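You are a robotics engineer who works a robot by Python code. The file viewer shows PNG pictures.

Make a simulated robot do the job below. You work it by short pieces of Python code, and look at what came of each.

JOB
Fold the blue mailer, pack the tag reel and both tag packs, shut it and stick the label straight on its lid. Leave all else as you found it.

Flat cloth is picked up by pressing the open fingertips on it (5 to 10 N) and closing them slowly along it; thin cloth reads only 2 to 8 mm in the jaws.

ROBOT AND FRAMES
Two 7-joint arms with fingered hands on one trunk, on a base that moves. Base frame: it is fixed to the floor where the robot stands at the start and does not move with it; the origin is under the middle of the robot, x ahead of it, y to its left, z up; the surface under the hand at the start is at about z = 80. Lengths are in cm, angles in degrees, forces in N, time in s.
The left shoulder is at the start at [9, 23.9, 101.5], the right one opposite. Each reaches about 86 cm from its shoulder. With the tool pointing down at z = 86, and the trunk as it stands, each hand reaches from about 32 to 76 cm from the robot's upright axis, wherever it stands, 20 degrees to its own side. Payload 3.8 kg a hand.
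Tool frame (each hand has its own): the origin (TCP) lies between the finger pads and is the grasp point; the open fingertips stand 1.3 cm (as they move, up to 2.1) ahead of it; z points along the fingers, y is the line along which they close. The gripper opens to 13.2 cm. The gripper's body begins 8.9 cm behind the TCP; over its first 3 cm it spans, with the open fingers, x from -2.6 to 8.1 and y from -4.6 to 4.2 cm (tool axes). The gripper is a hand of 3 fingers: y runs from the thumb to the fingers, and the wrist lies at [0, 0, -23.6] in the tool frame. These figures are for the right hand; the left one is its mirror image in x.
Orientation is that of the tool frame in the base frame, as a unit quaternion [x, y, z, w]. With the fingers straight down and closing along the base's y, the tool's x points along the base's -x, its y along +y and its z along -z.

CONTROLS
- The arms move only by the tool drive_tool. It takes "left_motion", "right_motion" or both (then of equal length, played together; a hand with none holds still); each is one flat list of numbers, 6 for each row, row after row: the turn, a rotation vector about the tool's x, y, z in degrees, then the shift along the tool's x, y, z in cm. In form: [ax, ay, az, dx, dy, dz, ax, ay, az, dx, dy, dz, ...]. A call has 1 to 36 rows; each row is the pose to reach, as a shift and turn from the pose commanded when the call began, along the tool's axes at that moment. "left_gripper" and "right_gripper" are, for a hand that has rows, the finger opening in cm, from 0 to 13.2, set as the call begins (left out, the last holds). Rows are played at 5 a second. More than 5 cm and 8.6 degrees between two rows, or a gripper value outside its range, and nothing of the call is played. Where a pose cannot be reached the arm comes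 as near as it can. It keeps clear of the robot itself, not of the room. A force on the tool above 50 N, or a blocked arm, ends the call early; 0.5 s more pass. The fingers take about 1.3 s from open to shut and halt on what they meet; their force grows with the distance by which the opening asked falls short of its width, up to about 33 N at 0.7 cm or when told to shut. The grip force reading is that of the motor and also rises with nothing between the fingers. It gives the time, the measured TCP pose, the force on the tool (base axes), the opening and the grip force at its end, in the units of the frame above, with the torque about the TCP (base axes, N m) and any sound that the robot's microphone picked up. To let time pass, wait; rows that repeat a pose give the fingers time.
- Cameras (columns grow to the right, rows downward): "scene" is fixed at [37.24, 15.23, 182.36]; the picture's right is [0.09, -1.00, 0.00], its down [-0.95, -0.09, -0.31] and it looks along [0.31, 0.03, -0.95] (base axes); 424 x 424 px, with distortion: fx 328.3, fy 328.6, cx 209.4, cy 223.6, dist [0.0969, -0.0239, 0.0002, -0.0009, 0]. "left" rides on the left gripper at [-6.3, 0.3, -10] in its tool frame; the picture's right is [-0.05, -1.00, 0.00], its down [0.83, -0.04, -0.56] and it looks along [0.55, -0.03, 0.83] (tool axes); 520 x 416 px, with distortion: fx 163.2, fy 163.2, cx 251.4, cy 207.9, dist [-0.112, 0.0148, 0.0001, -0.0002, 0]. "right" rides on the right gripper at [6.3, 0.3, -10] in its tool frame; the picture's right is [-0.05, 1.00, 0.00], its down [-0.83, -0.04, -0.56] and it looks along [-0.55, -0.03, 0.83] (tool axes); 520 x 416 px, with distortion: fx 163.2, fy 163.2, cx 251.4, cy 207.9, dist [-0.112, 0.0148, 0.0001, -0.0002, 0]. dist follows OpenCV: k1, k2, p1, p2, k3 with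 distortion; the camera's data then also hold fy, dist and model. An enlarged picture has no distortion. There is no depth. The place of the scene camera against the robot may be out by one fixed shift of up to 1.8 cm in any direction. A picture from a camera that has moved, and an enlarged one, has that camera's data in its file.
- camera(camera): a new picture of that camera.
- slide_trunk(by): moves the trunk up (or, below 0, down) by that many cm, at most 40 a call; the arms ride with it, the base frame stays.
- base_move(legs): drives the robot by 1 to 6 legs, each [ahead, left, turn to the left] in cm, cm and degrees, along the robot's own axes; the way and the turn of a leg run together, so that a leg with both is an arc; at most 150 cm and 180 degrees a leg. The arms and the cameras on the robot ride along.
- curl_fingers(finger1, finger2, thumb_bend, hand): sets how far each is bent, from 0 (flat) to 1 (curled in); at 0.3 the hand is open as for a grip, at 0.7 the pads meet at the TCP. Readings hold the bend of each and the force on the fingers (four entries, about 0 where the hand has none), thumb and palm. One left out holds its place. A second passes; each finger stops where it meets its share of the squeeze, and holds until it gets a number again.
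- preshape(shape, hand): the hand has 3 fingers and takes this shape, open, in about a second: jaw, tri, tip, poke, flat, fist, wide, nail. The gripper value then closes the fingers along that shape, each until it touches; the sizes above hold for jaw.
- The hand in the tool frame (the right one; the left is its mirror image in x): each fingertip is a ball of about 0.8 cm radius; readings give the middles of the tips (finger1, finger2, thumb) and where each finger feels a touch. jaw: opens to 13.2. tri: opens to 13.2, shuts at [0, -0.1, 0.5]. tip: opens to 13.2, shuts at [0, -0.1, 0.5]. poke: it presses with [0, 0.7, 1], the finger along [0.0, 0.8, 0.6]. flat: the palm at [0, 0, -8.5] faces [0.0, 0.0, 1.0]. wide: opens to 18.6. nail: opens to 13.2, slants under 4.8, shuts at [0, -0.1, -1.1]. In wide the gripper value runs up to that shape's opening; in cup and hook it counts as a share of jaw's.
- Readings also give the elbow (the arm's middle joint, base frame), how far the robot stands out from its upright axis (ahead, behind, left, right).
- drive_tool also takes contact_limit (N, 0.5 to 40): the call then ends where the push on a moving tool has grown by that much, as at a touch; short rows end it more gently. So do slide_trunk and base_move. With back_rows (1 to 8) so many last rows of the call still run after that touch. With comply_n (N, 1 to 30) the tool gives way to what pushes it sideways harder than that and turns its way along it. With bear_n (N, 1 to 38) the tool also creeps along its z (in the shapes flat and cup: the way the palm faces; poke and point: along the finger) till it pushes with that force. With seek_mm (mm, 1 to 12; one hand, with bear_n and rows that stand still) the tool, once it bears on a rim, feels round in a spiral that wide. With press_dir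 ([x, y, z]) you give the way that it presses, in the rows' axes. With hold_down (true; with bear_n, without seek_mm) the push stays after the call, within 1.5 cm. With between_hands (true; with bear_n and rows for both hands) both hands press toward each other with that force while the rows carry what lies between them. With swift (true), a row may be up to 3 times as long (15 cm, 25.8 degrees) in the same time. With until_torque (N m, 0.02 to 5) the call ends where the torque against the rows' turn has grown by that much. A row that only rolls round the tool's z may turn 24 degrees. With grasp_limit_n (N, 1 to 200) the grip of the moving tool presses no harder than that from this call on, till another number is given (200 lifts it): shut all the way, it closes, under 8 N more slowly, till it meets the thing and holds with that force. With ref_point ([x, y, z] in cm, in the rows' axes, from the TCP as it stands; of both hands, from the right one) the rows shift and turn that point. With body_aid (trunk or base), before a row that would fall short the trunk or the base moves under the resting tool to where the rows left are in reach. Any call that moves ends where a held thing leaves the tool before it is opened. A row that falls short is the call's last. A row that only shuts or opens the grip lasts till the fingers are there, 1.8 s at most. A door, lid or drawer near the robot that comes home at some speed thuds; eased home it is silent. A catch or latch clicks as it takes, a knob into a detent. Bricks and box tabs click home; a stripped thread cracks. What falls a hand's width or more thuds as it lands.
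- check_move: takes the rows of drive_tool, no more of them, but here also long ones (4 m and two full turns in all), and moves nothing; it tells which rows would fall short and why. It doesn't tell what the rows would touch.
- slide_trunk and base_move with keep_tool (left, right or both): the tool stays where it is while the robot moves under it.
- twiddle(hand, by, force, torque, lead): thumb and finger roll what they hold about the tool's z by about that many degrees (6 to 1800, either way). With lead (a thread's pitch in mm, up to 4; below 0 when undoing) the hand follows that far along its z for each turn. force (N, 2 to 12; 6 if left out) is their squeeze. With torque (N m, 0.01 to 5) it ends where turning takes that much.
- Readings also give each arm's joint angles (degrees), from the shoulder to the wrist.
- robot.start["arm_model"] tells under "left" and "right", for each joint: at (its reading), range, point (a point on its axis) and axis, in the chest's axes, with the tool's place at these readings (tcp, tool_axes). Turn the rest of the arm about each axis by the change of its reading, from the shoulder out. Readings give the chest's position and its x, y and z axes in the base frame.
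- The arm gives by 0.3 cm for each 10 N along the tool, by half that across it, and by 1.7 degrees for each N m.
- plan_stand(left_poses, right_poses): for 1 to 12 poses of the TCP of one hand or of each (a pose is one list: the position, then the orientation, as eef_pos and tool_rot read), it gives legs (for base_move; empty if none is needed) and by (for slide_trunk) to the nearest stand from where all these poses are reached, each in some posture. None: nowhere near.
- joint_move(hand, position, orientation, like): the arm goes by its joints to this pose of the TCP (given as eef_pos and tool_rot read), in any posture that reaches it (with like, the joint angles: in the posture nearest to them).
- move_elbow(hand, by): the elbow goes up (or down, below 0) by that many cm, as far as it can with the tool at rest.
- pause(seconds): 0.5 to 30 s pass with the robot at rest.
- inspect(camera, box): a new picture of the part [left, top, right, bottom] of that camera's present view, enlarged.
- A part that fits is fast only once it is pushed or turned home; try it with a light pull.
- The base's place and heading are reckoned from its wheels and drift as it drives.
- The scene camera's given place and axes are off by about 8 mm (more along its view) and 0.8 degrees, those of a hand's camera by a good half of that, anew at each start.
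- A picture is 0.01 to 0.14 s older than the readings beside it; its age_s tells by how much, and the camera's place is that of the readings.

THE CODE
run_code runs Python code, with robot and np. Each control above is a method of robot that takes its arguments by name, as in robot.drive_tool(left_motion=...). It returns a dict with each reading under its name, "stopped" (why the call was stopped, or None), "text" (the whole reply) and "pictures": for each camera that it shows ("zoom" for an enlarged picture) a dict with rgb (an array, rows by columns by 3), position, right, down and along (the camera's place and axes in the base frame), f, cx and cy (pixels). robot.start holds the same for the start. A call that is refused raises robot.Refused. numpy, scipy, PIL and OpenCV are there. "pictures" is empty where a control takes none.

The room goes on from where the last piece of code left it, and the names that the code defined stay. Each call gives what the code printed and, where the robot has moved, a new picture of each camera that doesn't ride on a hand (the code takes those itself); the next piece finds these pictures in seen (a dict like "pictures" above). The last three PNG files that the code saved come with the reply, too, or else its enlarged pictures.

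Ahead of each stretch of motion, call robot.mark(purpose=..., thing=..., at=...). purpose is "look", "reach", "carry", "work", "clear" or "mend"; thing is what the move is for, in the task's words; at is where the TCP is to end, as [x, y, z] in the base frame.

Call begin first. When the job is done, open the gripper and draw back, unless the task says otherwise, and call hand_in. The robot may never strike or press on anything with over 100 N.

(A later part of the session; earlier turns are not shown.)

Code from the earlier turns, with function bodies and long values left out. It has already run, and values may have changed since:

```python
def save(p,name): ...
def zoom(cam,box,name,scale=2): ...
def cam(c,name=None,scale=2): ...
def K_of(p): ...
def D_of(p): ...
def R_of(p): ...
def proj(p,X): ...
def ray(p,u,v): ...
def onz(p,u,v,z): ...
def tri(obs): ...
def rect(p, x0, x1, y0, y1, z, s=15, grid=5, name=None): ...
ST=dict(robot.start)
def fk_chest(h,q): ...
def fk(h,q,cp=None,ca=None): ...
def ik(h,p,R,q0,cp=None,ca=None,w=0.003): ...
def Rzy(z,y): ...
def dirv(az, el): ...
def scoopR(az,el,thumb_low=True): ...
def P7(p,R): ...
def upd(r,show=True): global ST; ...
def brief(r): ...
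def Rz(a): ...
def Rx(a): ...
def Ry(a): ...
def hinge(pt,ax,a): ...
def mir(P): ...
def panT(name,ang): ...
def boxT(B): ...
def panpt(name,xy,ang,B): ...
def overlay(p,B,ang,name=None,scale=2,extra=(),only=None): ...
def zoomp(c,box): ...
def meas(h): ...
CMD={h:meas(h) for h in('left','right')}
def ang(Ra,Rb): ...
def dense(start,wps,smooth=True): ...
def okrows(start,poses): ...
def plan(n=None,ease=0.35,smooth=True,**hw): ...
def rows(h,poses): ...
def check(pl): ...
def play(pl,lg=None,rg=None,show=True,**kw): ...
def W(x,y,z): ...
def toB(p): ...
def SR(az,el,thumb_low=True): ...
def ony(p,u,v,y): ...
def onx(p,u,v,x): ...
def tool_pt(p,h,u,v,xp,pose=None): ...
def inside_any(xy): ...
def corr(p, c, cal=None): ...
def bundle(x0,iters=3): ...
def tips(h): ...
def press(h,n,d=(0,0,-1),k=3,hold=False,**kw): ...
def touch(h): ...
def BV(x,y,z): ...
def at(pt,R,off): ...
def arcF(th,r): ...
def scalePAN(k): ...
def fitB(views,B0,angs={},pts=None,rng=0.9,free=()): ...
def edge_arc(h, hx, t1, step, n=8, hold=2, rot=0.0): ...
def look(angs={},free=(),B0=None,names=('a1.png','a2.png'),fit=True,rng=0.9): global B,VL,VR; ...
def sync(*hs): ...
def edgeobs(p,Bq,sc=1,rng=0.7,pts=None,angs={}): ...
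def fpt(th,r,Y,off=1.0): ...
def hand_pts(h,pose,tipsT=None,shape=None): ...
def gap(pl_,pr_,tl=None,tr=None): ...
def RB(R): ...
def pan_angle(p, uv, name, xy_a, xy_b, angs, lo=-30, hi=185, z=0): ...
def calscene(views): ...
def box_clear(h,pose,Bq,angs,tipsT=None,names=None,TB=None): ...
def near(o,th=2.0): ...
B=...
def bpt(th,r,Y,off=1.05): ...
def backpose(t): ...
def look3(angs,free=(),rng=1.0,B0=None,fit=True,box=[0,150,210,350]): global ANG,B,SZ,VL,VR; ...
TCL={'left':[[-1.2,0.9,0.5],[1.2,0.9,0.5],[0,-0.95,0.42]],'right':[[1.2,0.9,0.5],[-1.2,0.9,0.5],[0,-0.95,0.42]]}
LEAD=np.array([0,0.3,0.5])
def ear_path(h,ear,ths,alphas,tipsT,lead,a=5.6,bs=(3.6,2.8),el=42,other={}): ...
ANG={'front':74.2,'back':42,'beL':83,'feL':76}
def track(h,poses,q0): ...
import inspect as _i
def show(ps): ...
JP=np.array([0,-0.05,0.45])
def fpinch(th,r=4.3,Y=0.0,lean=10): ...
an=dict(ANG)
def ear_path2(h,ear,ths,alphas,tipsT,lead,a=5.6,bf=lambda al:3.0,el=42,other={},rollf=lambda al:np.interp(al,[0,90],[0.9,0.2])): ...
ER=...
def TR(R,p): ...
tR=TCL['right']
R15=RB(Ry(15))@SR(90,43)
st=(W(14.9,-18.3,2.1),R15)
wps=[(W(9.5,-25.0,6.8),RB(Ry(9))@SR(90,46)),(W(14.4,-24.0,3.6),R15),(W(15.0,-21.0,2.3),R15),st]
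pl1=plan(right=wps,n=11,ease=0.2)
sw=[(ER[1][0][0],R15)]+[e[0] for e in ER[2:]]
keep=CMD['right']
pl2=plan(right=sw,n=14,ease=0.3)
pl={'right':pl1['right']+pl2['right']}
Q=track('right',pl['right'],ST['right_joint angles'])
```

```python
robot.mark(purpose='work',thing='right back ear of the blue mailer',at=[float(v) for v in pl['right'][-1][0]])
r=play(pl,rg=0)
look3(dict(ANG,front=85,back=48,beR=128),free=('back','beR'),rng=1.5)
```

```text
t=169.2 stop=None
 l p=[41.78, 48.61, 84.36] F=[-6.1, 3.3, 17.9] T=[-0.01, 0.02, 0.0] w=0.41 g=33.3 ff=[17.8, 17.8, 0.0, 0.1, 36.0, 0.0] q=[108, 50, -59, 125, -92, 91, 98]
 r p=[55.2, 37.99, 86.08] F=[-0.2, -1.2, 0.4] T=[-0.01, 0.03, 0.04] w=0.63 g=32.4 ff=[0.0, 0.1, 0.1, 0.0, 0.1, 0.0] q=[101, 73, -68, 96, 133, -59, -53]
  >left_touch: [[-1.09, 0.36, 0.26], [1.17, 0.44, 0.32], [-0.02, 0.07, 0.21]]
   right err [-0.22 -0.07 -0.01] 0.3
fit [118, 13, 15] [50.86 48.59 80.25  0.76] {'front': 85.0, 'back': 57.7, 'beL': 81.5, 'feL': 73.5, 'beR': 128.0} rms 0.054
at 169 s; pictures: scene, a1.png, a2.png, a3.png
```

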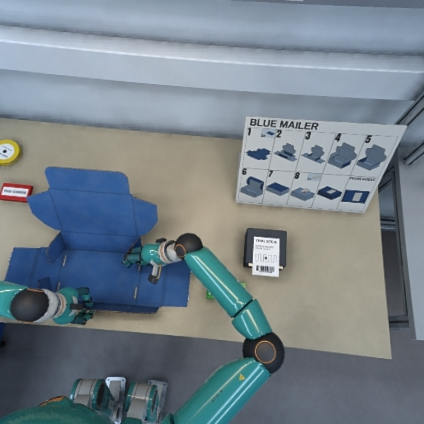

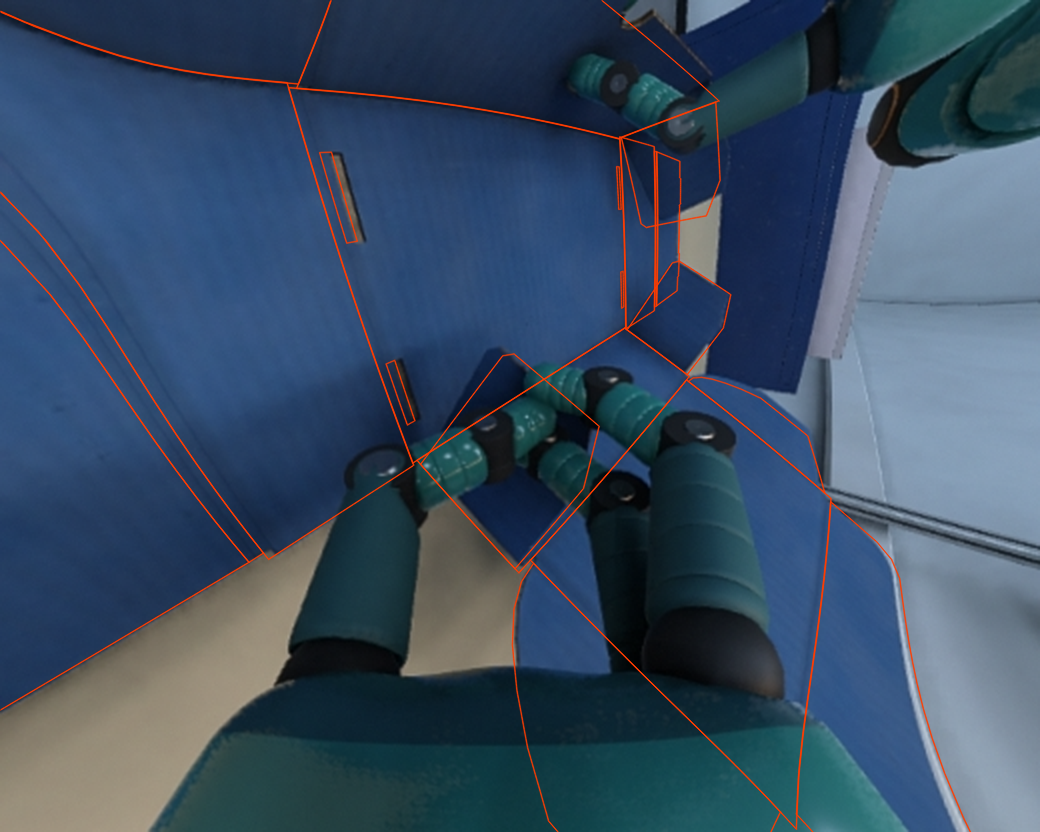

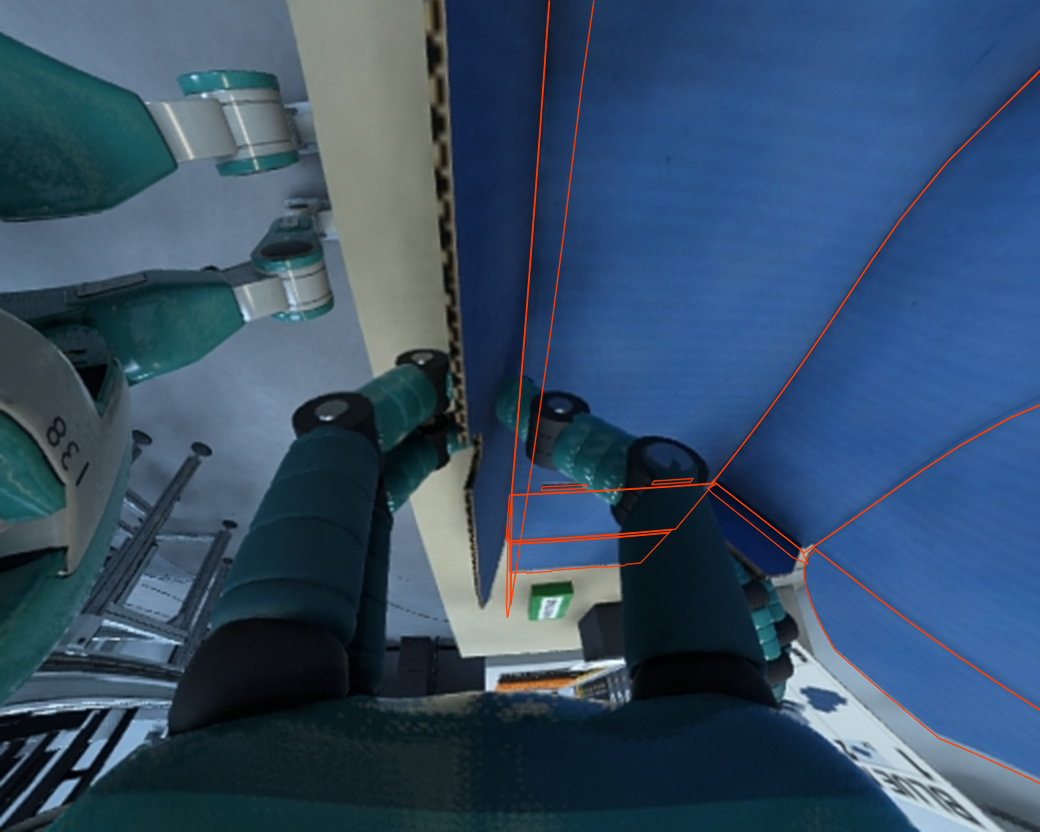

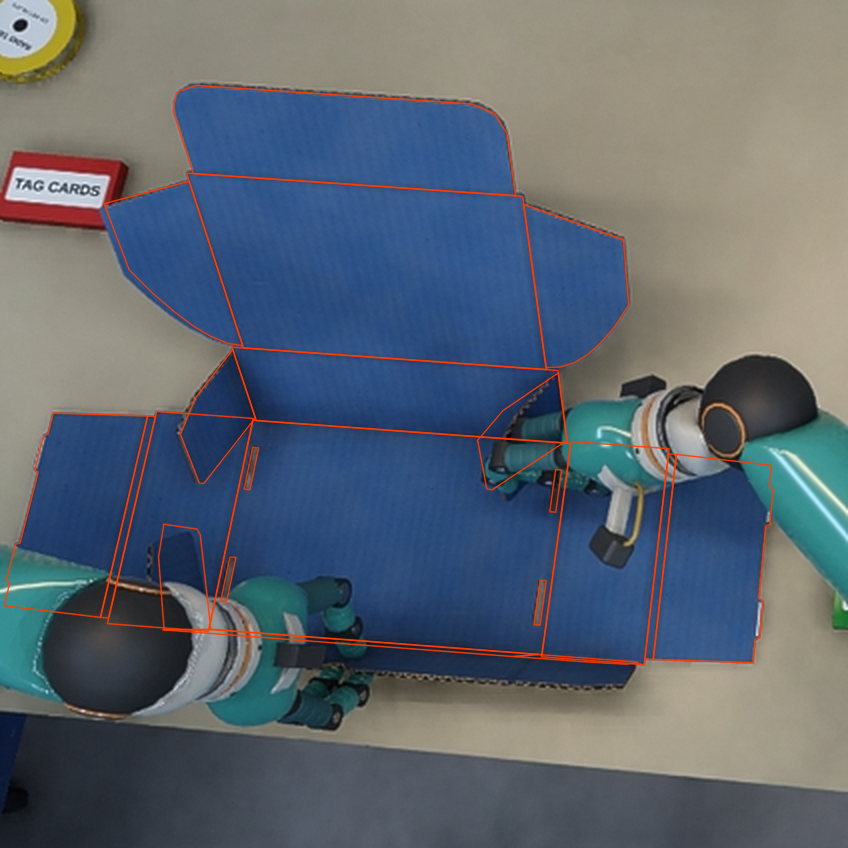

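```python
look3(dict(ANG,front=76),free=('front','back','beR'),rng=1.0)
print(tips('left')); show(meas('left')); show(fpinch(90))
```

```text
fit [123, 23, 19] [50.87 48.59 80.25  0.76] {'front': 72.3, 'back': 57.7, 'beL': 81.5, 'feL': 73.5, 'beR': 128.0} rms 0.05
[[ -9.87   1.25   3.45]
 [-10.04  -1.09   3.86]
 [ -8.76   0.09   4.11]]
p [-9.09  0.14  4.11] x [-0.02 -0.98  0.18] y [-1.    0.01 -0.07] z [ 0.07 -0.18 -0.98]
p [-8.06  0.08  4.74] x [ 0.01 -0.98  0.17] y [-1.   -0.01 -0.  ] z [ 0.   -0.17 -0.98]
at 169 s; pictures: a1.png, a2.png, a3.png
```

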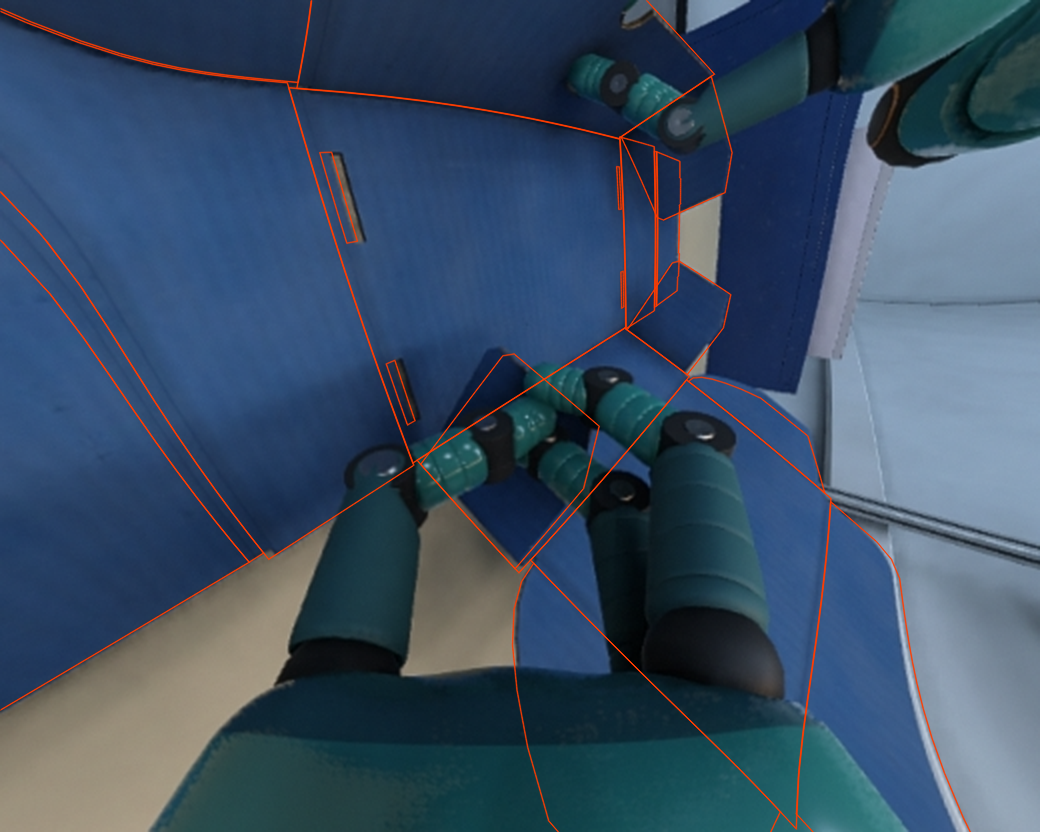

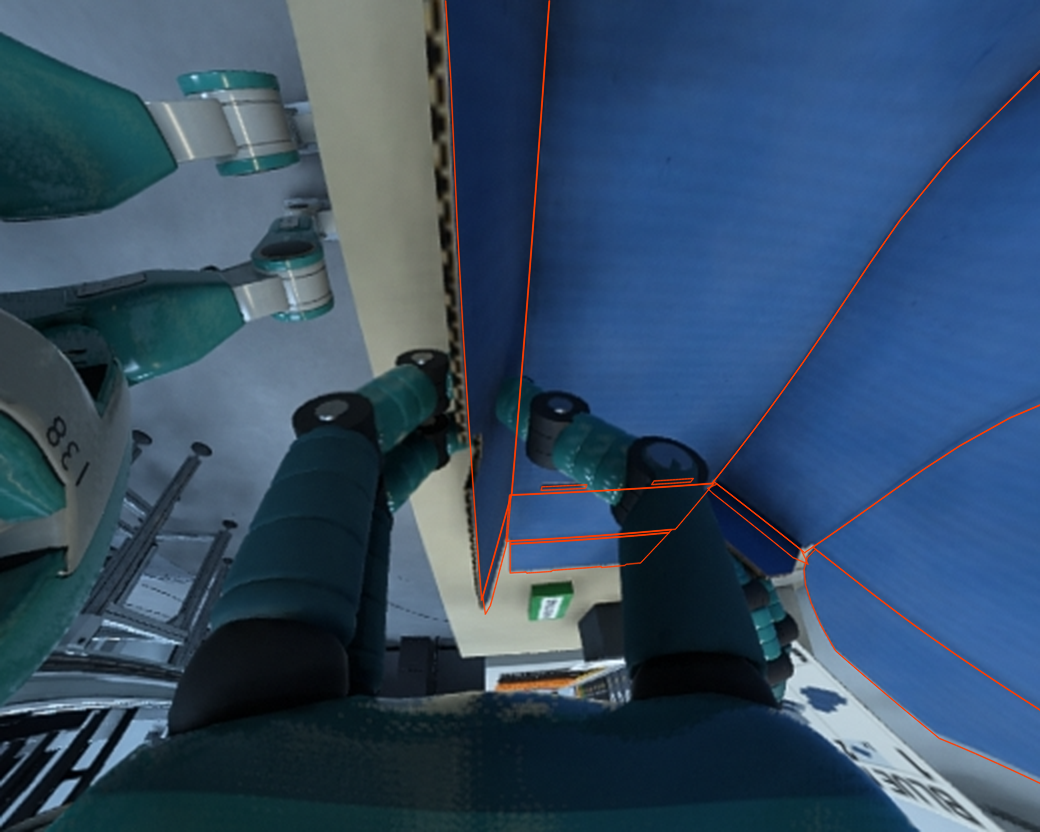

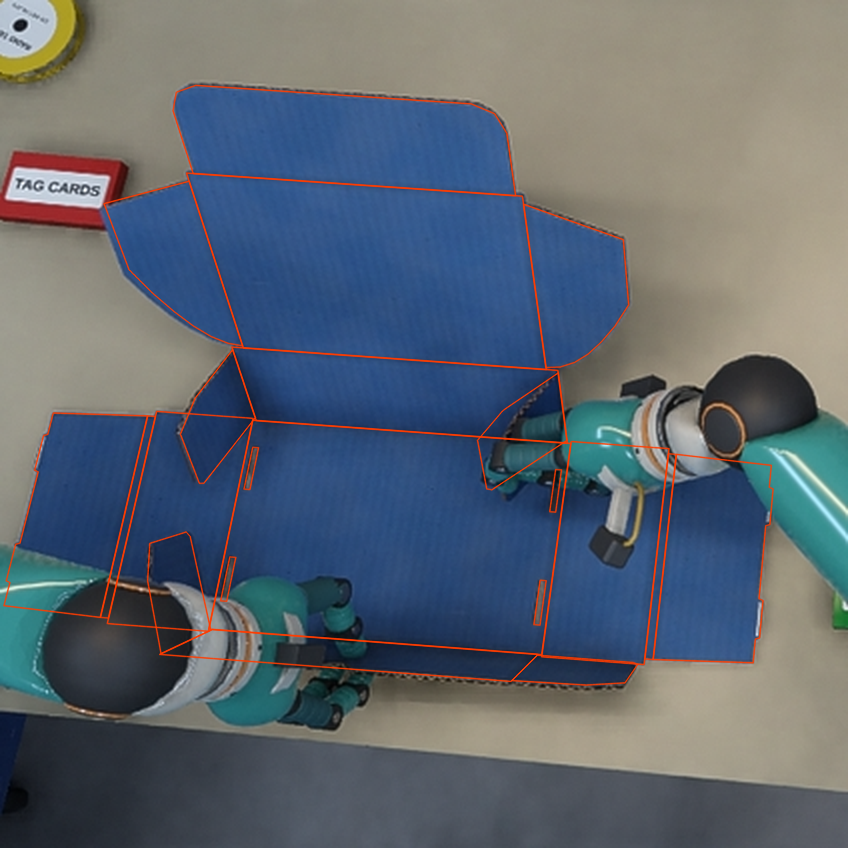

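```python
an=dict(ANG,front=90,back=55,beR=72)
FR=ear_path2('right','feR',([0,139],[90,90]),[0,12,25,40,55,70,85,100,112,122,130],tR,LEAD,other=an,bf=lambda al:np.interp(al,[30,90],[3.8,3.3]))
R42=SR(90,42)
f0=(FR[0][0][0]+BV(-0.7,0,0),R42)
wps=[(W(4.4,-13.0,5.8),ER[7][0][1]),(W(3.4,-17.0,5.4),R42),(W(-2.5,-22.0,4.8),R42),(W(-8.5,-23.2,4.2),R42),(W(-11.2,-21.6,3.9),R42),f0]
pr=plan(right=wps,n=13,ease=0.25)['right']
sync('left'); pL0,RL0=CMD['left']
plf=[(pL0+BV(1.12,0,0.24)*min(1,(i+1)/4),RB(Ry(3*min(1,(i+1)/4)))@RL0) for i in range(len(pr))]
for ps in pr: print(toB(ps[0]),near(box_clear('right',ps,B,dict(an,feR=0),tR),1.5))
pl={'left':plf,'right':pr}; check(pl)
robot.mark(purpose='reach',thing='right front ear of the blue mailer',at=[float(v) for v in f0[0]])
r=play(pl)
sync('left')
look3(dict(an,front=88,feR=0),free=('front','back','beR'),rng=1.2)
```

```text
[  4.41 -12.27   5.82] {'beR': (-1.0, 26)}
[  4.28 -14.15   5.73] {'beR': (-0.6, 24)}
[  3.73 -16.17   5.5 ] {'beR': (-0.3, 16)}
[  2.86 -17.96   5.3 ] {}
[  1.29 -19.69   5.13] {}
[ -0.73 -21.16   4.96] {}
[ -2.81 -22.11   4.77] {}
[ -5.05 -22.75   4.55] {}
[ -7.34 -23.14   4.32] {}
[ -9.51 -22.98   4.09] {}
[-11.19 -21.71   3.9 ] {'feR': (1.3, 12)}
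[-11.17 -20.14   3.9 ] {'feR': (0.9, 14)}
[-11.07 -18.22   3.91] {'feR': (0.8, 16)}
check: 13 rows; every row is in reach
left fingertips at the last pose, as now bent (base frame): [[42.2, 49.9, 83.1], [42.1, 47.5, 83.5], [43.4, 48.8, 83.7]]
right fingertips at the last pose, as now bent (base frame): [[38.7, 31.0, 85.3], [41.1, 29.8, 83.9], [39.9, 30.4, 85.3]]
t=172.6 stop=None
 l p=[43.09, 48.66, 84.1] F=[-2.5, 0.0, 9.8] T=[0.01, -0.05, 0.0] w=0.4 g=33.1 ff=[16.1, 15.8, 0.0, 0.0, 33.8, 0.1] q=[108, 50, -59, 121, -90, 92, 94]
 r p=[39.9, 30.08, 84.35] F=[0.7, 0.1, -0.2] T=[0.01, 0.01, 0.04] w=0.0 g=33.1 ff=[0.0, 0.0, 0.1, 0.0, 0.1, 0.1] q=[80, 105, -59, 131, 139, -43, -68]
  >left_touch: [[-1.11, 0.41, 0.27], [1.2, 0.54, 0.22], [-0.08, 0.1, 0.29]]
   left err [ 0.19  0.04 -0.5 ] 0.3
   right err [-0.14 -0.15  0.19] 0.4
fit [62, 9, 3] [51.96 49.03 80.25  1.64] {'front': 76.5, 'back': 56.9, 'beL': 81.5, 'feL': 73.5, 'beR': 92.0, 'feR': 0.0} rms 0.109
at 173 s; pictures: scene, a1.png, a2.png, a3.png
```

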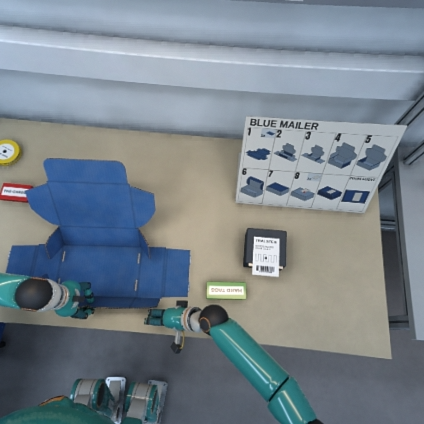

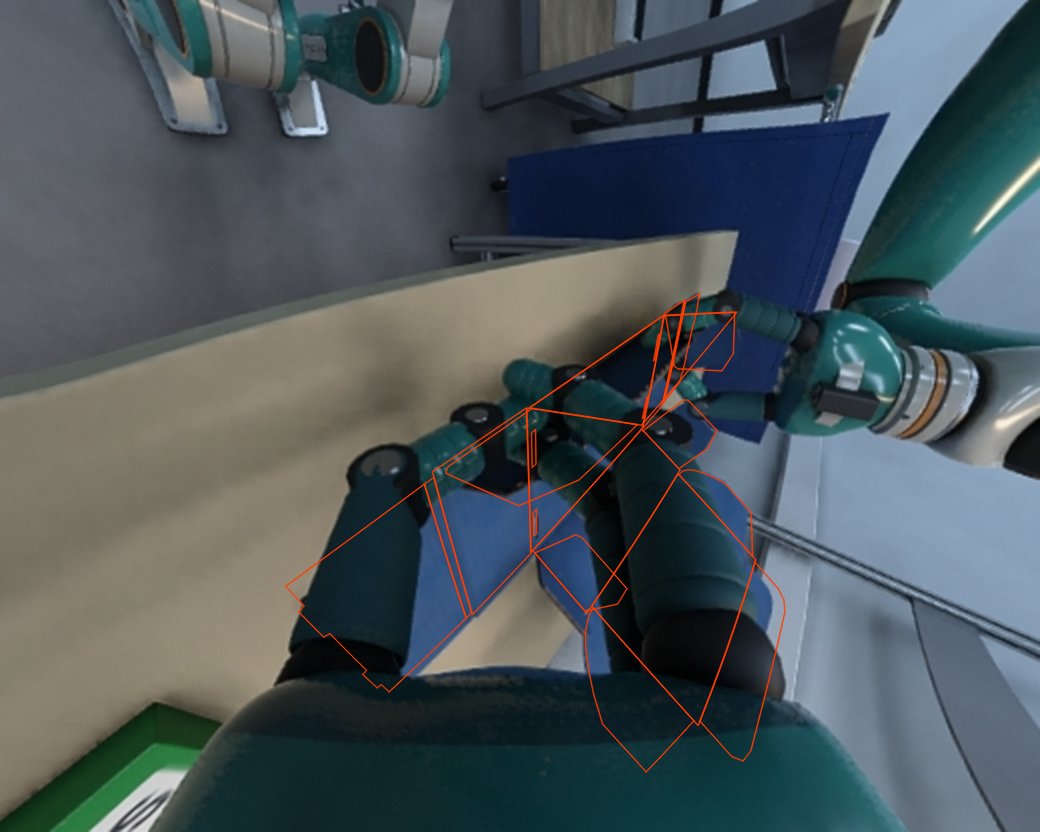

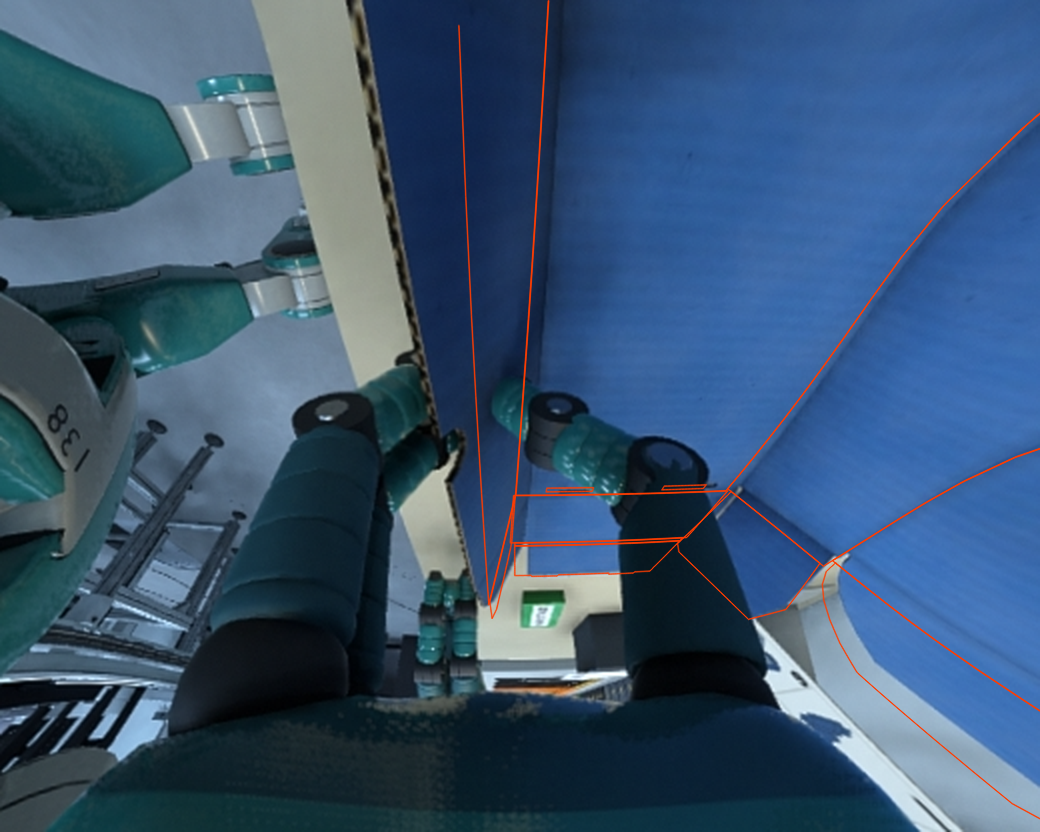

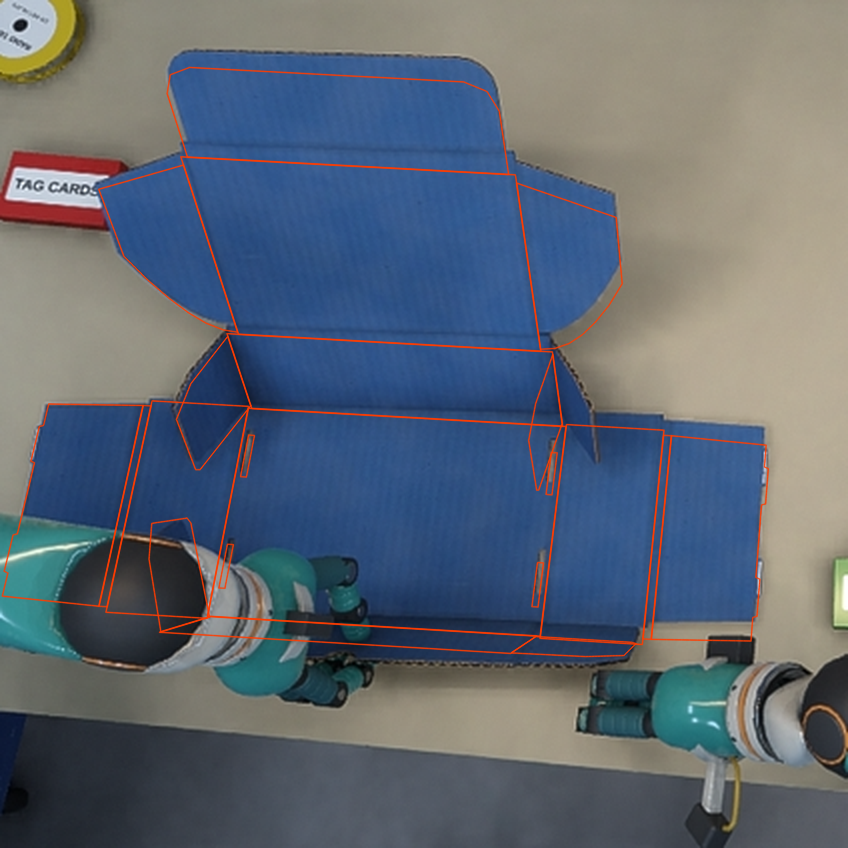

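```python
look3(dict(an,front=64,feR=0,beR=66,back=54),free=('front','back','beR'),rng=1.0,B0=[52.7,49.0,80.25,3.0])
print(tips('left')); show(meas('left')); print(ST['left_fingertips'],ST['left_bend'])
```

```text
fit [140, 38, 0] [52.62 49.03 80.25  3.16] {'front': 63.1, 'back': 54.3, 'beL': 81.5, 'feL': 73.5, 'beR': 58.6, 'feR': 0.0} rms 0.048
[[-10.36   1.27   3.07]
 [-10.58  -1.1    3.56]
 [ -9.25   0.1    3.87]]
p [-9.54  0.16  3.85] x [-0.01 -0.98  0.18] y [-1.    0.01 -0.02] z [ 0.02 -0.18 -0.98]
[[-1.18, 0.91, 0.56], [1.25, 0.96, 0.5], [0.04, -0.29, -0.01]] [0.7, 0.69, 0.72]
at 175 s; pictures: a1.png, a2.png, a3.png
```

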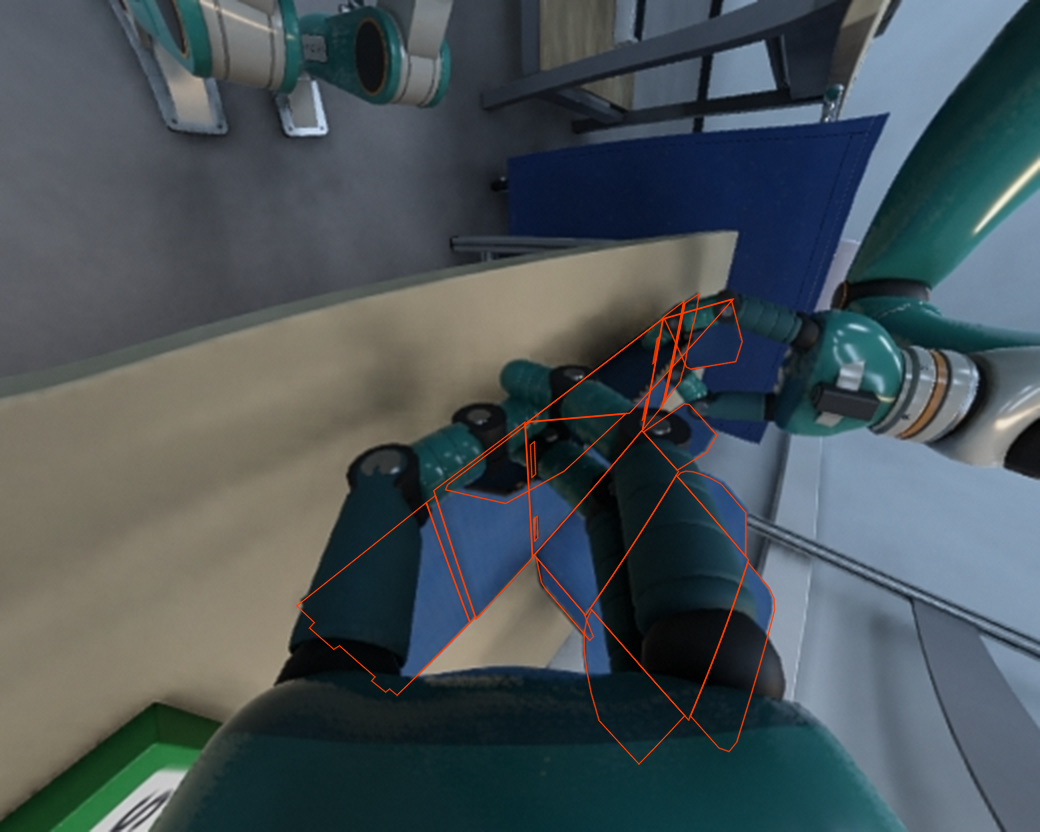

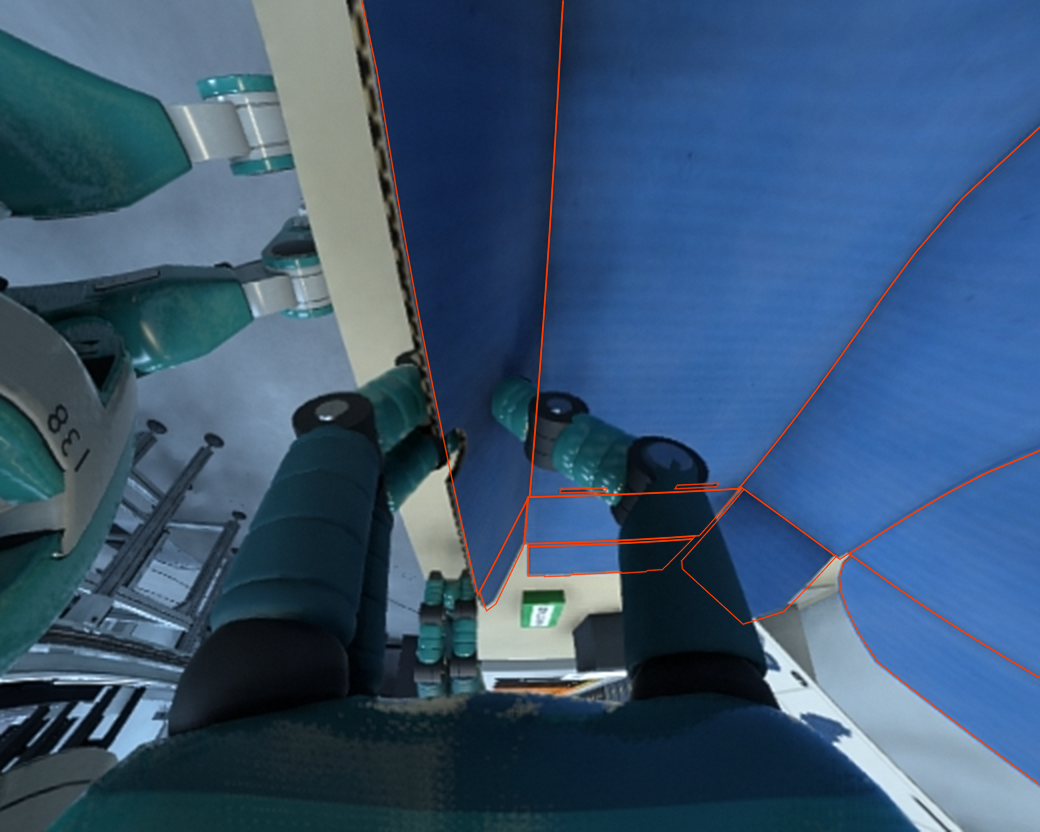

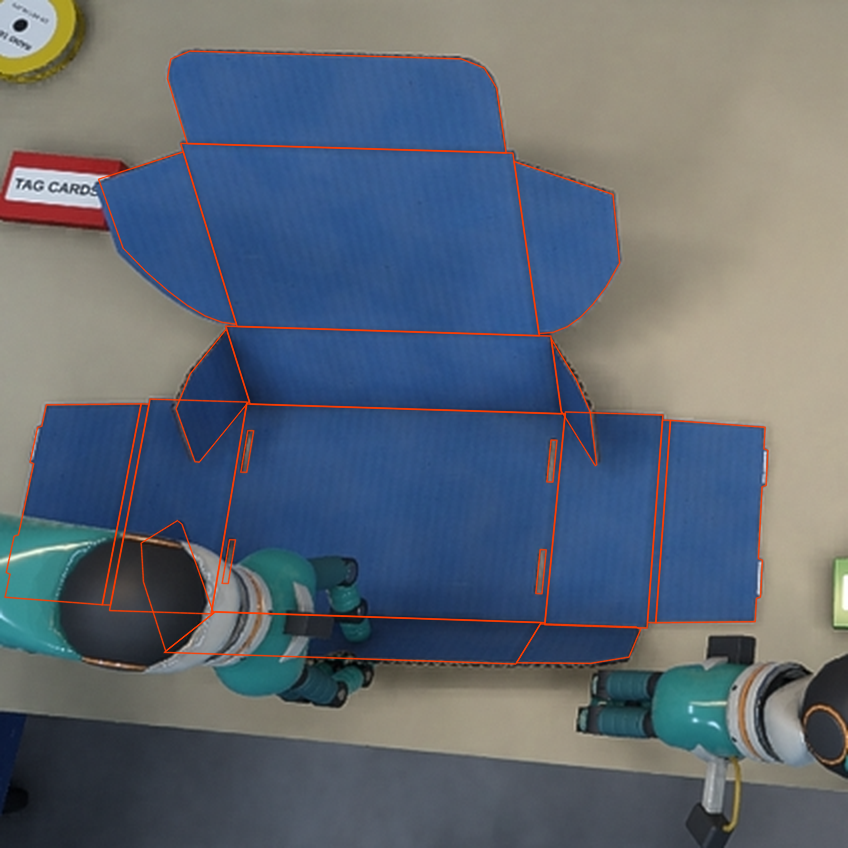

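```python
sync('left'); pL0,RL0=CMD['left']; c0_=pL0+RL0@JP
poses=[]
for u in (0.2,0.45,0.7,0.9,1.0):
    R=Ry(15*u)@RL0; poses.append(at(c0_+np.array([0,0,1.0*min(1,u*1.6)]),R,JP))
pl={'left':poses}; check(pl)
robot.mark(purpose='mend',thing='front wall of the blue mailer (stand it upright again)',at=[float(v) for v in poses[-1][0]])
r=play(pl); print(ST['left_fingertips']); show(meas('left'))
sync('left')
look3(dict(ANG,front=88),free=('front','back','beR'),rng=1.3,B0=[51.2,48.8,80.25,0.3])
```

```text
check: 5 rows; every row is in reach
left fingertips at the last pose, as now bent (base frame): [[42.1, 49.9, 84.3], [42.1, 47.5, 84.7], [43.5, 48.8, 84.5]]
t=179.8 stop=None
 l p=[43.21, 48.66, 84.7] F=[-0.1, 0.1, -0.1] T=[-0.01, -0.03, -0.03] w=0.33 g=33.2 ff=[15.4, 15.9, 0.0, 0.0, 31.5, 0.0] q=[106, 48, -57, 108, -77, 95, 87]
 r p=[39.97, 30.21, 84.34] F=[0.6, -0.1, 0.0] T=[0.03, 0.01, 0.02] w=0.0 g=33.5 ff=[0.0, 0.0, 0.0, 0.0, 0.0, 0.1] q=[80, 105, -59, 131, 139, -43, -68]
  >left_touch: [[-1.08, 0.42, 0.26], [1.15, 0.51, 0.19], [0.06, 0.09, 0.39]]
   left err [ 0.   0.  -0.4] 0.3
[[-1.18, 0.91, 0.56], [1.15, 0.89, 0.49], [-0.08, -0.43, 0.12]]
p [-9.42  0.15  4.45] x [ 0.04 -0.98  0.17] y [-0.97  0.01  0.23] z [-0.23 -0.17 -0.96]
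fit [135, 36, 2] [51.57 49.07 80.25  3.29] {'front': 79.3, 'back': 52.6, 'beL': 81.5, 'feL': 73.5, 'beR': 40.1, 'feR': 0.0} rms 0.058
at 180 s; pictures: scene, a1.png, a2.png, a3.png
```

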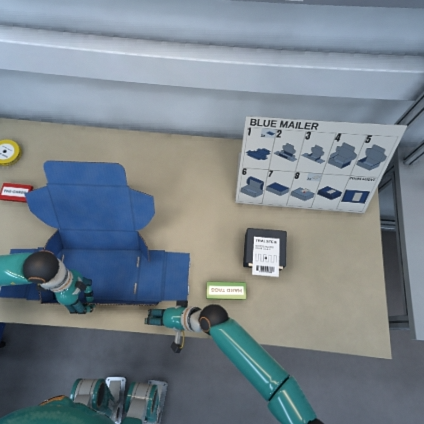

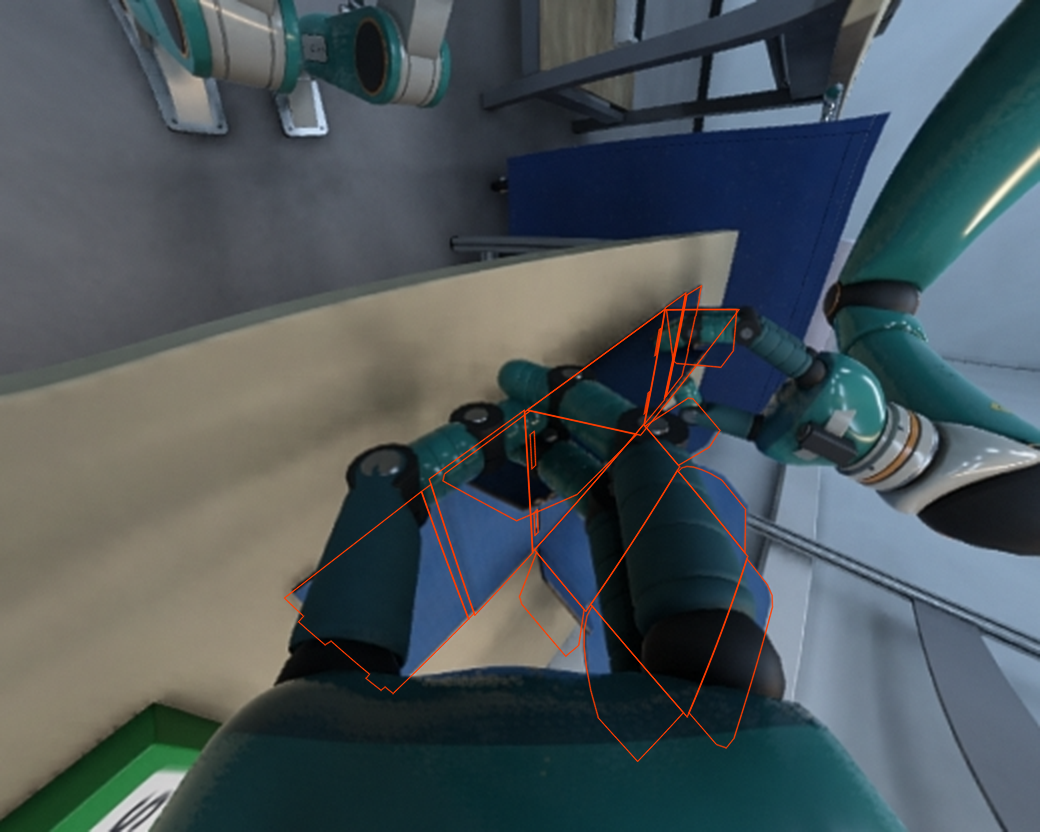

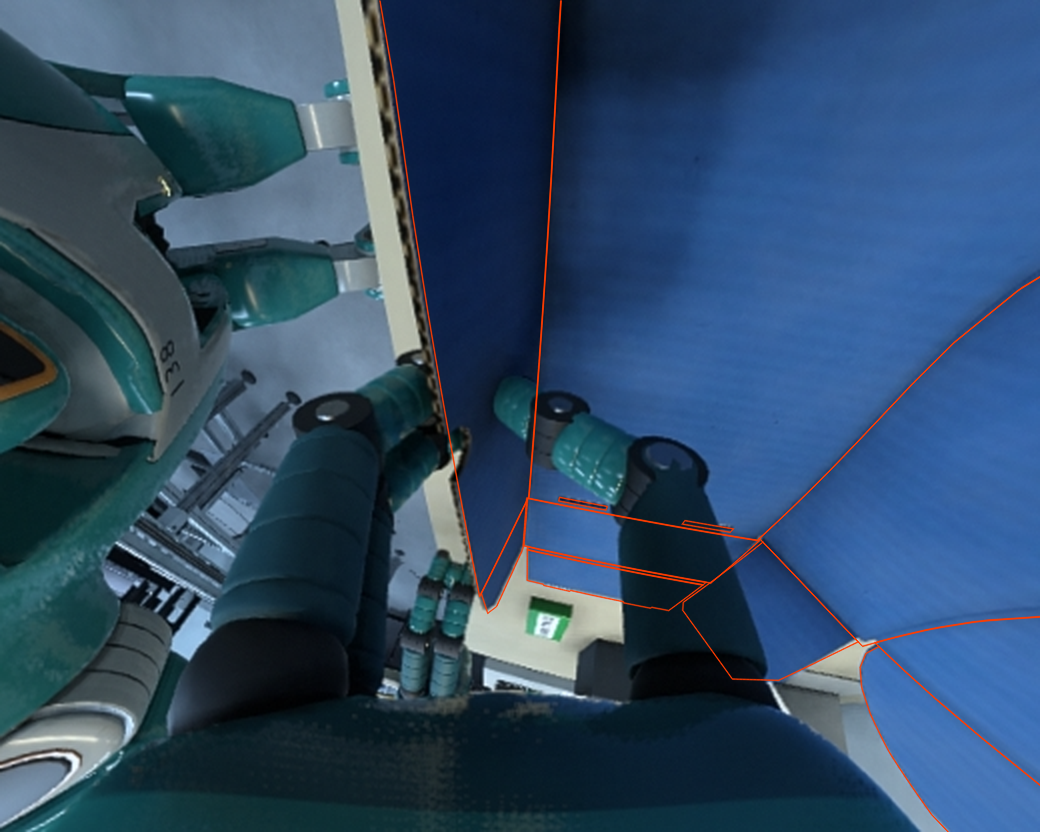

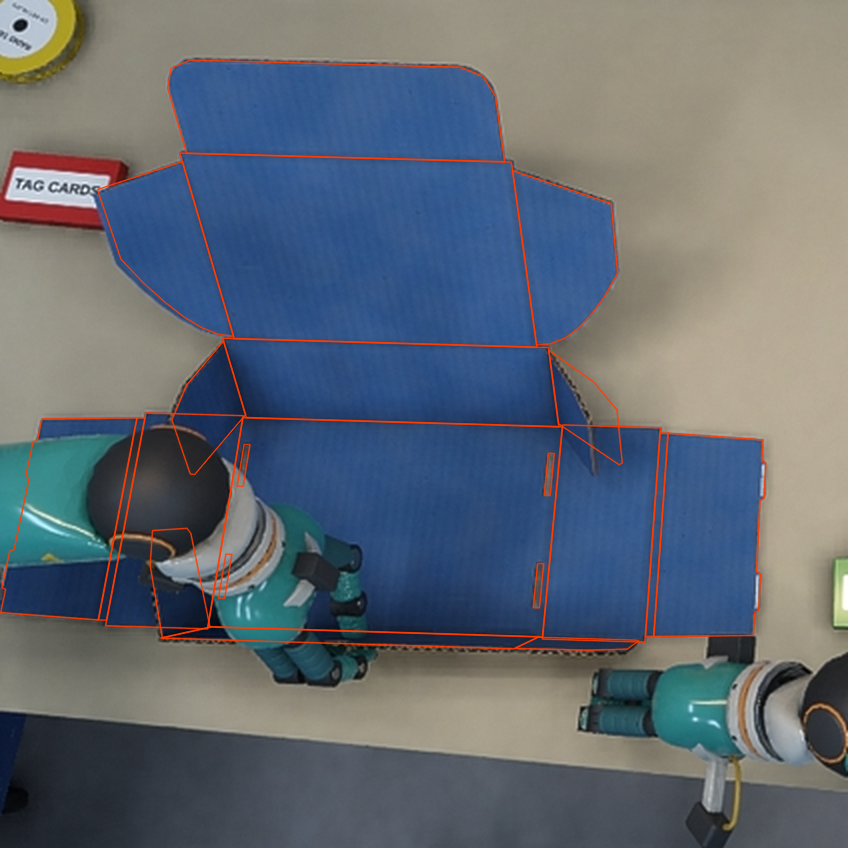

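```python
pL0,RL0=CMD['left']; PCL=np.array([0,0.25,0.32]); c0_=pL0+RL0@PCL
poses=[]
for u,dz in ((0.3,0.05),(0.65,0.1),(0.92,0.1),(1.0,0.0),(1.0,-0.22)):
    R=RB(Ry(13*u))@RL0; poses.append(at(c0_+np.array([0,0,dz]),R,PCL))
pl={'left':poses}; check(pl)
robot.mark(purpose='mend',thing='front wall of the blue mailer (stand it upright again)',at=[float(v) for v in poses[-1][0]])
r=play(pl); print(ST['left_fingertips']); show(meas('left'))
look3(dict(ANG,front=90,beR=58),free=('front','back'),rng=1.0,B0=[50.8,49.0,80.25,3.3])
```

```text
check: 5 rows; every row is in reach
left fingertips at the last pose, as now bent (base frame): [[42.0, 49.9, 84.2], [42.2, 47.5, 84.6], [43.5, 48.8, 84.2]]
t=184.0 stop=None
 l p=[43.12, 48.83, 84.4] F=[0.2, -0.6, 3.0] T=[-0.04, -0.09, -0.03] w=0.33 g=33.4 ff=[15.6, 16.4, 0.1, 0.0, 32.3, 0.0] q=[104, 45, -56, 97, -68, 98, 81]
 r p=[39.97, 30.21, 84.34] F=[-0.3, -0.2, -0.2] T=[0.0, -0.01, 0.0] w=0.0 g=33.1 ff=[0.0, 0.0, 0.0, 0.1, 0.1, 0.0] q=[80, 105, -59, 131, 139, -43, -68]
  >left_touch: [[-1.14, 0.43, 0.28], [1.23, 0.48, 0.2], [-0.05, 0.08, 0.42]]
   left err [-0.14  0.17 -0.  ] 0.4
[[-1.18, 0.91, 0.56], [1.15, 0.89, 0.49], [-0.08, -0.43, 0.12]]
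p [-8.44  0.25  4.15] x [ 0.08 -0.98  0.17] y [-0.89  0.01  0.45] z [-0.44 -0.19 -0.88]
fit [115, 24, 7] [50.63 49.13 80.25  3.21] {'front': 92.6, 'back': 52.3, 'beL': 81.5, 'feL': 73.5, 'beR': 58.0, 'feR': 0.0} rms 0.071
at 184 s; pictures: scene, a1.png, a2.png, a3.png
```

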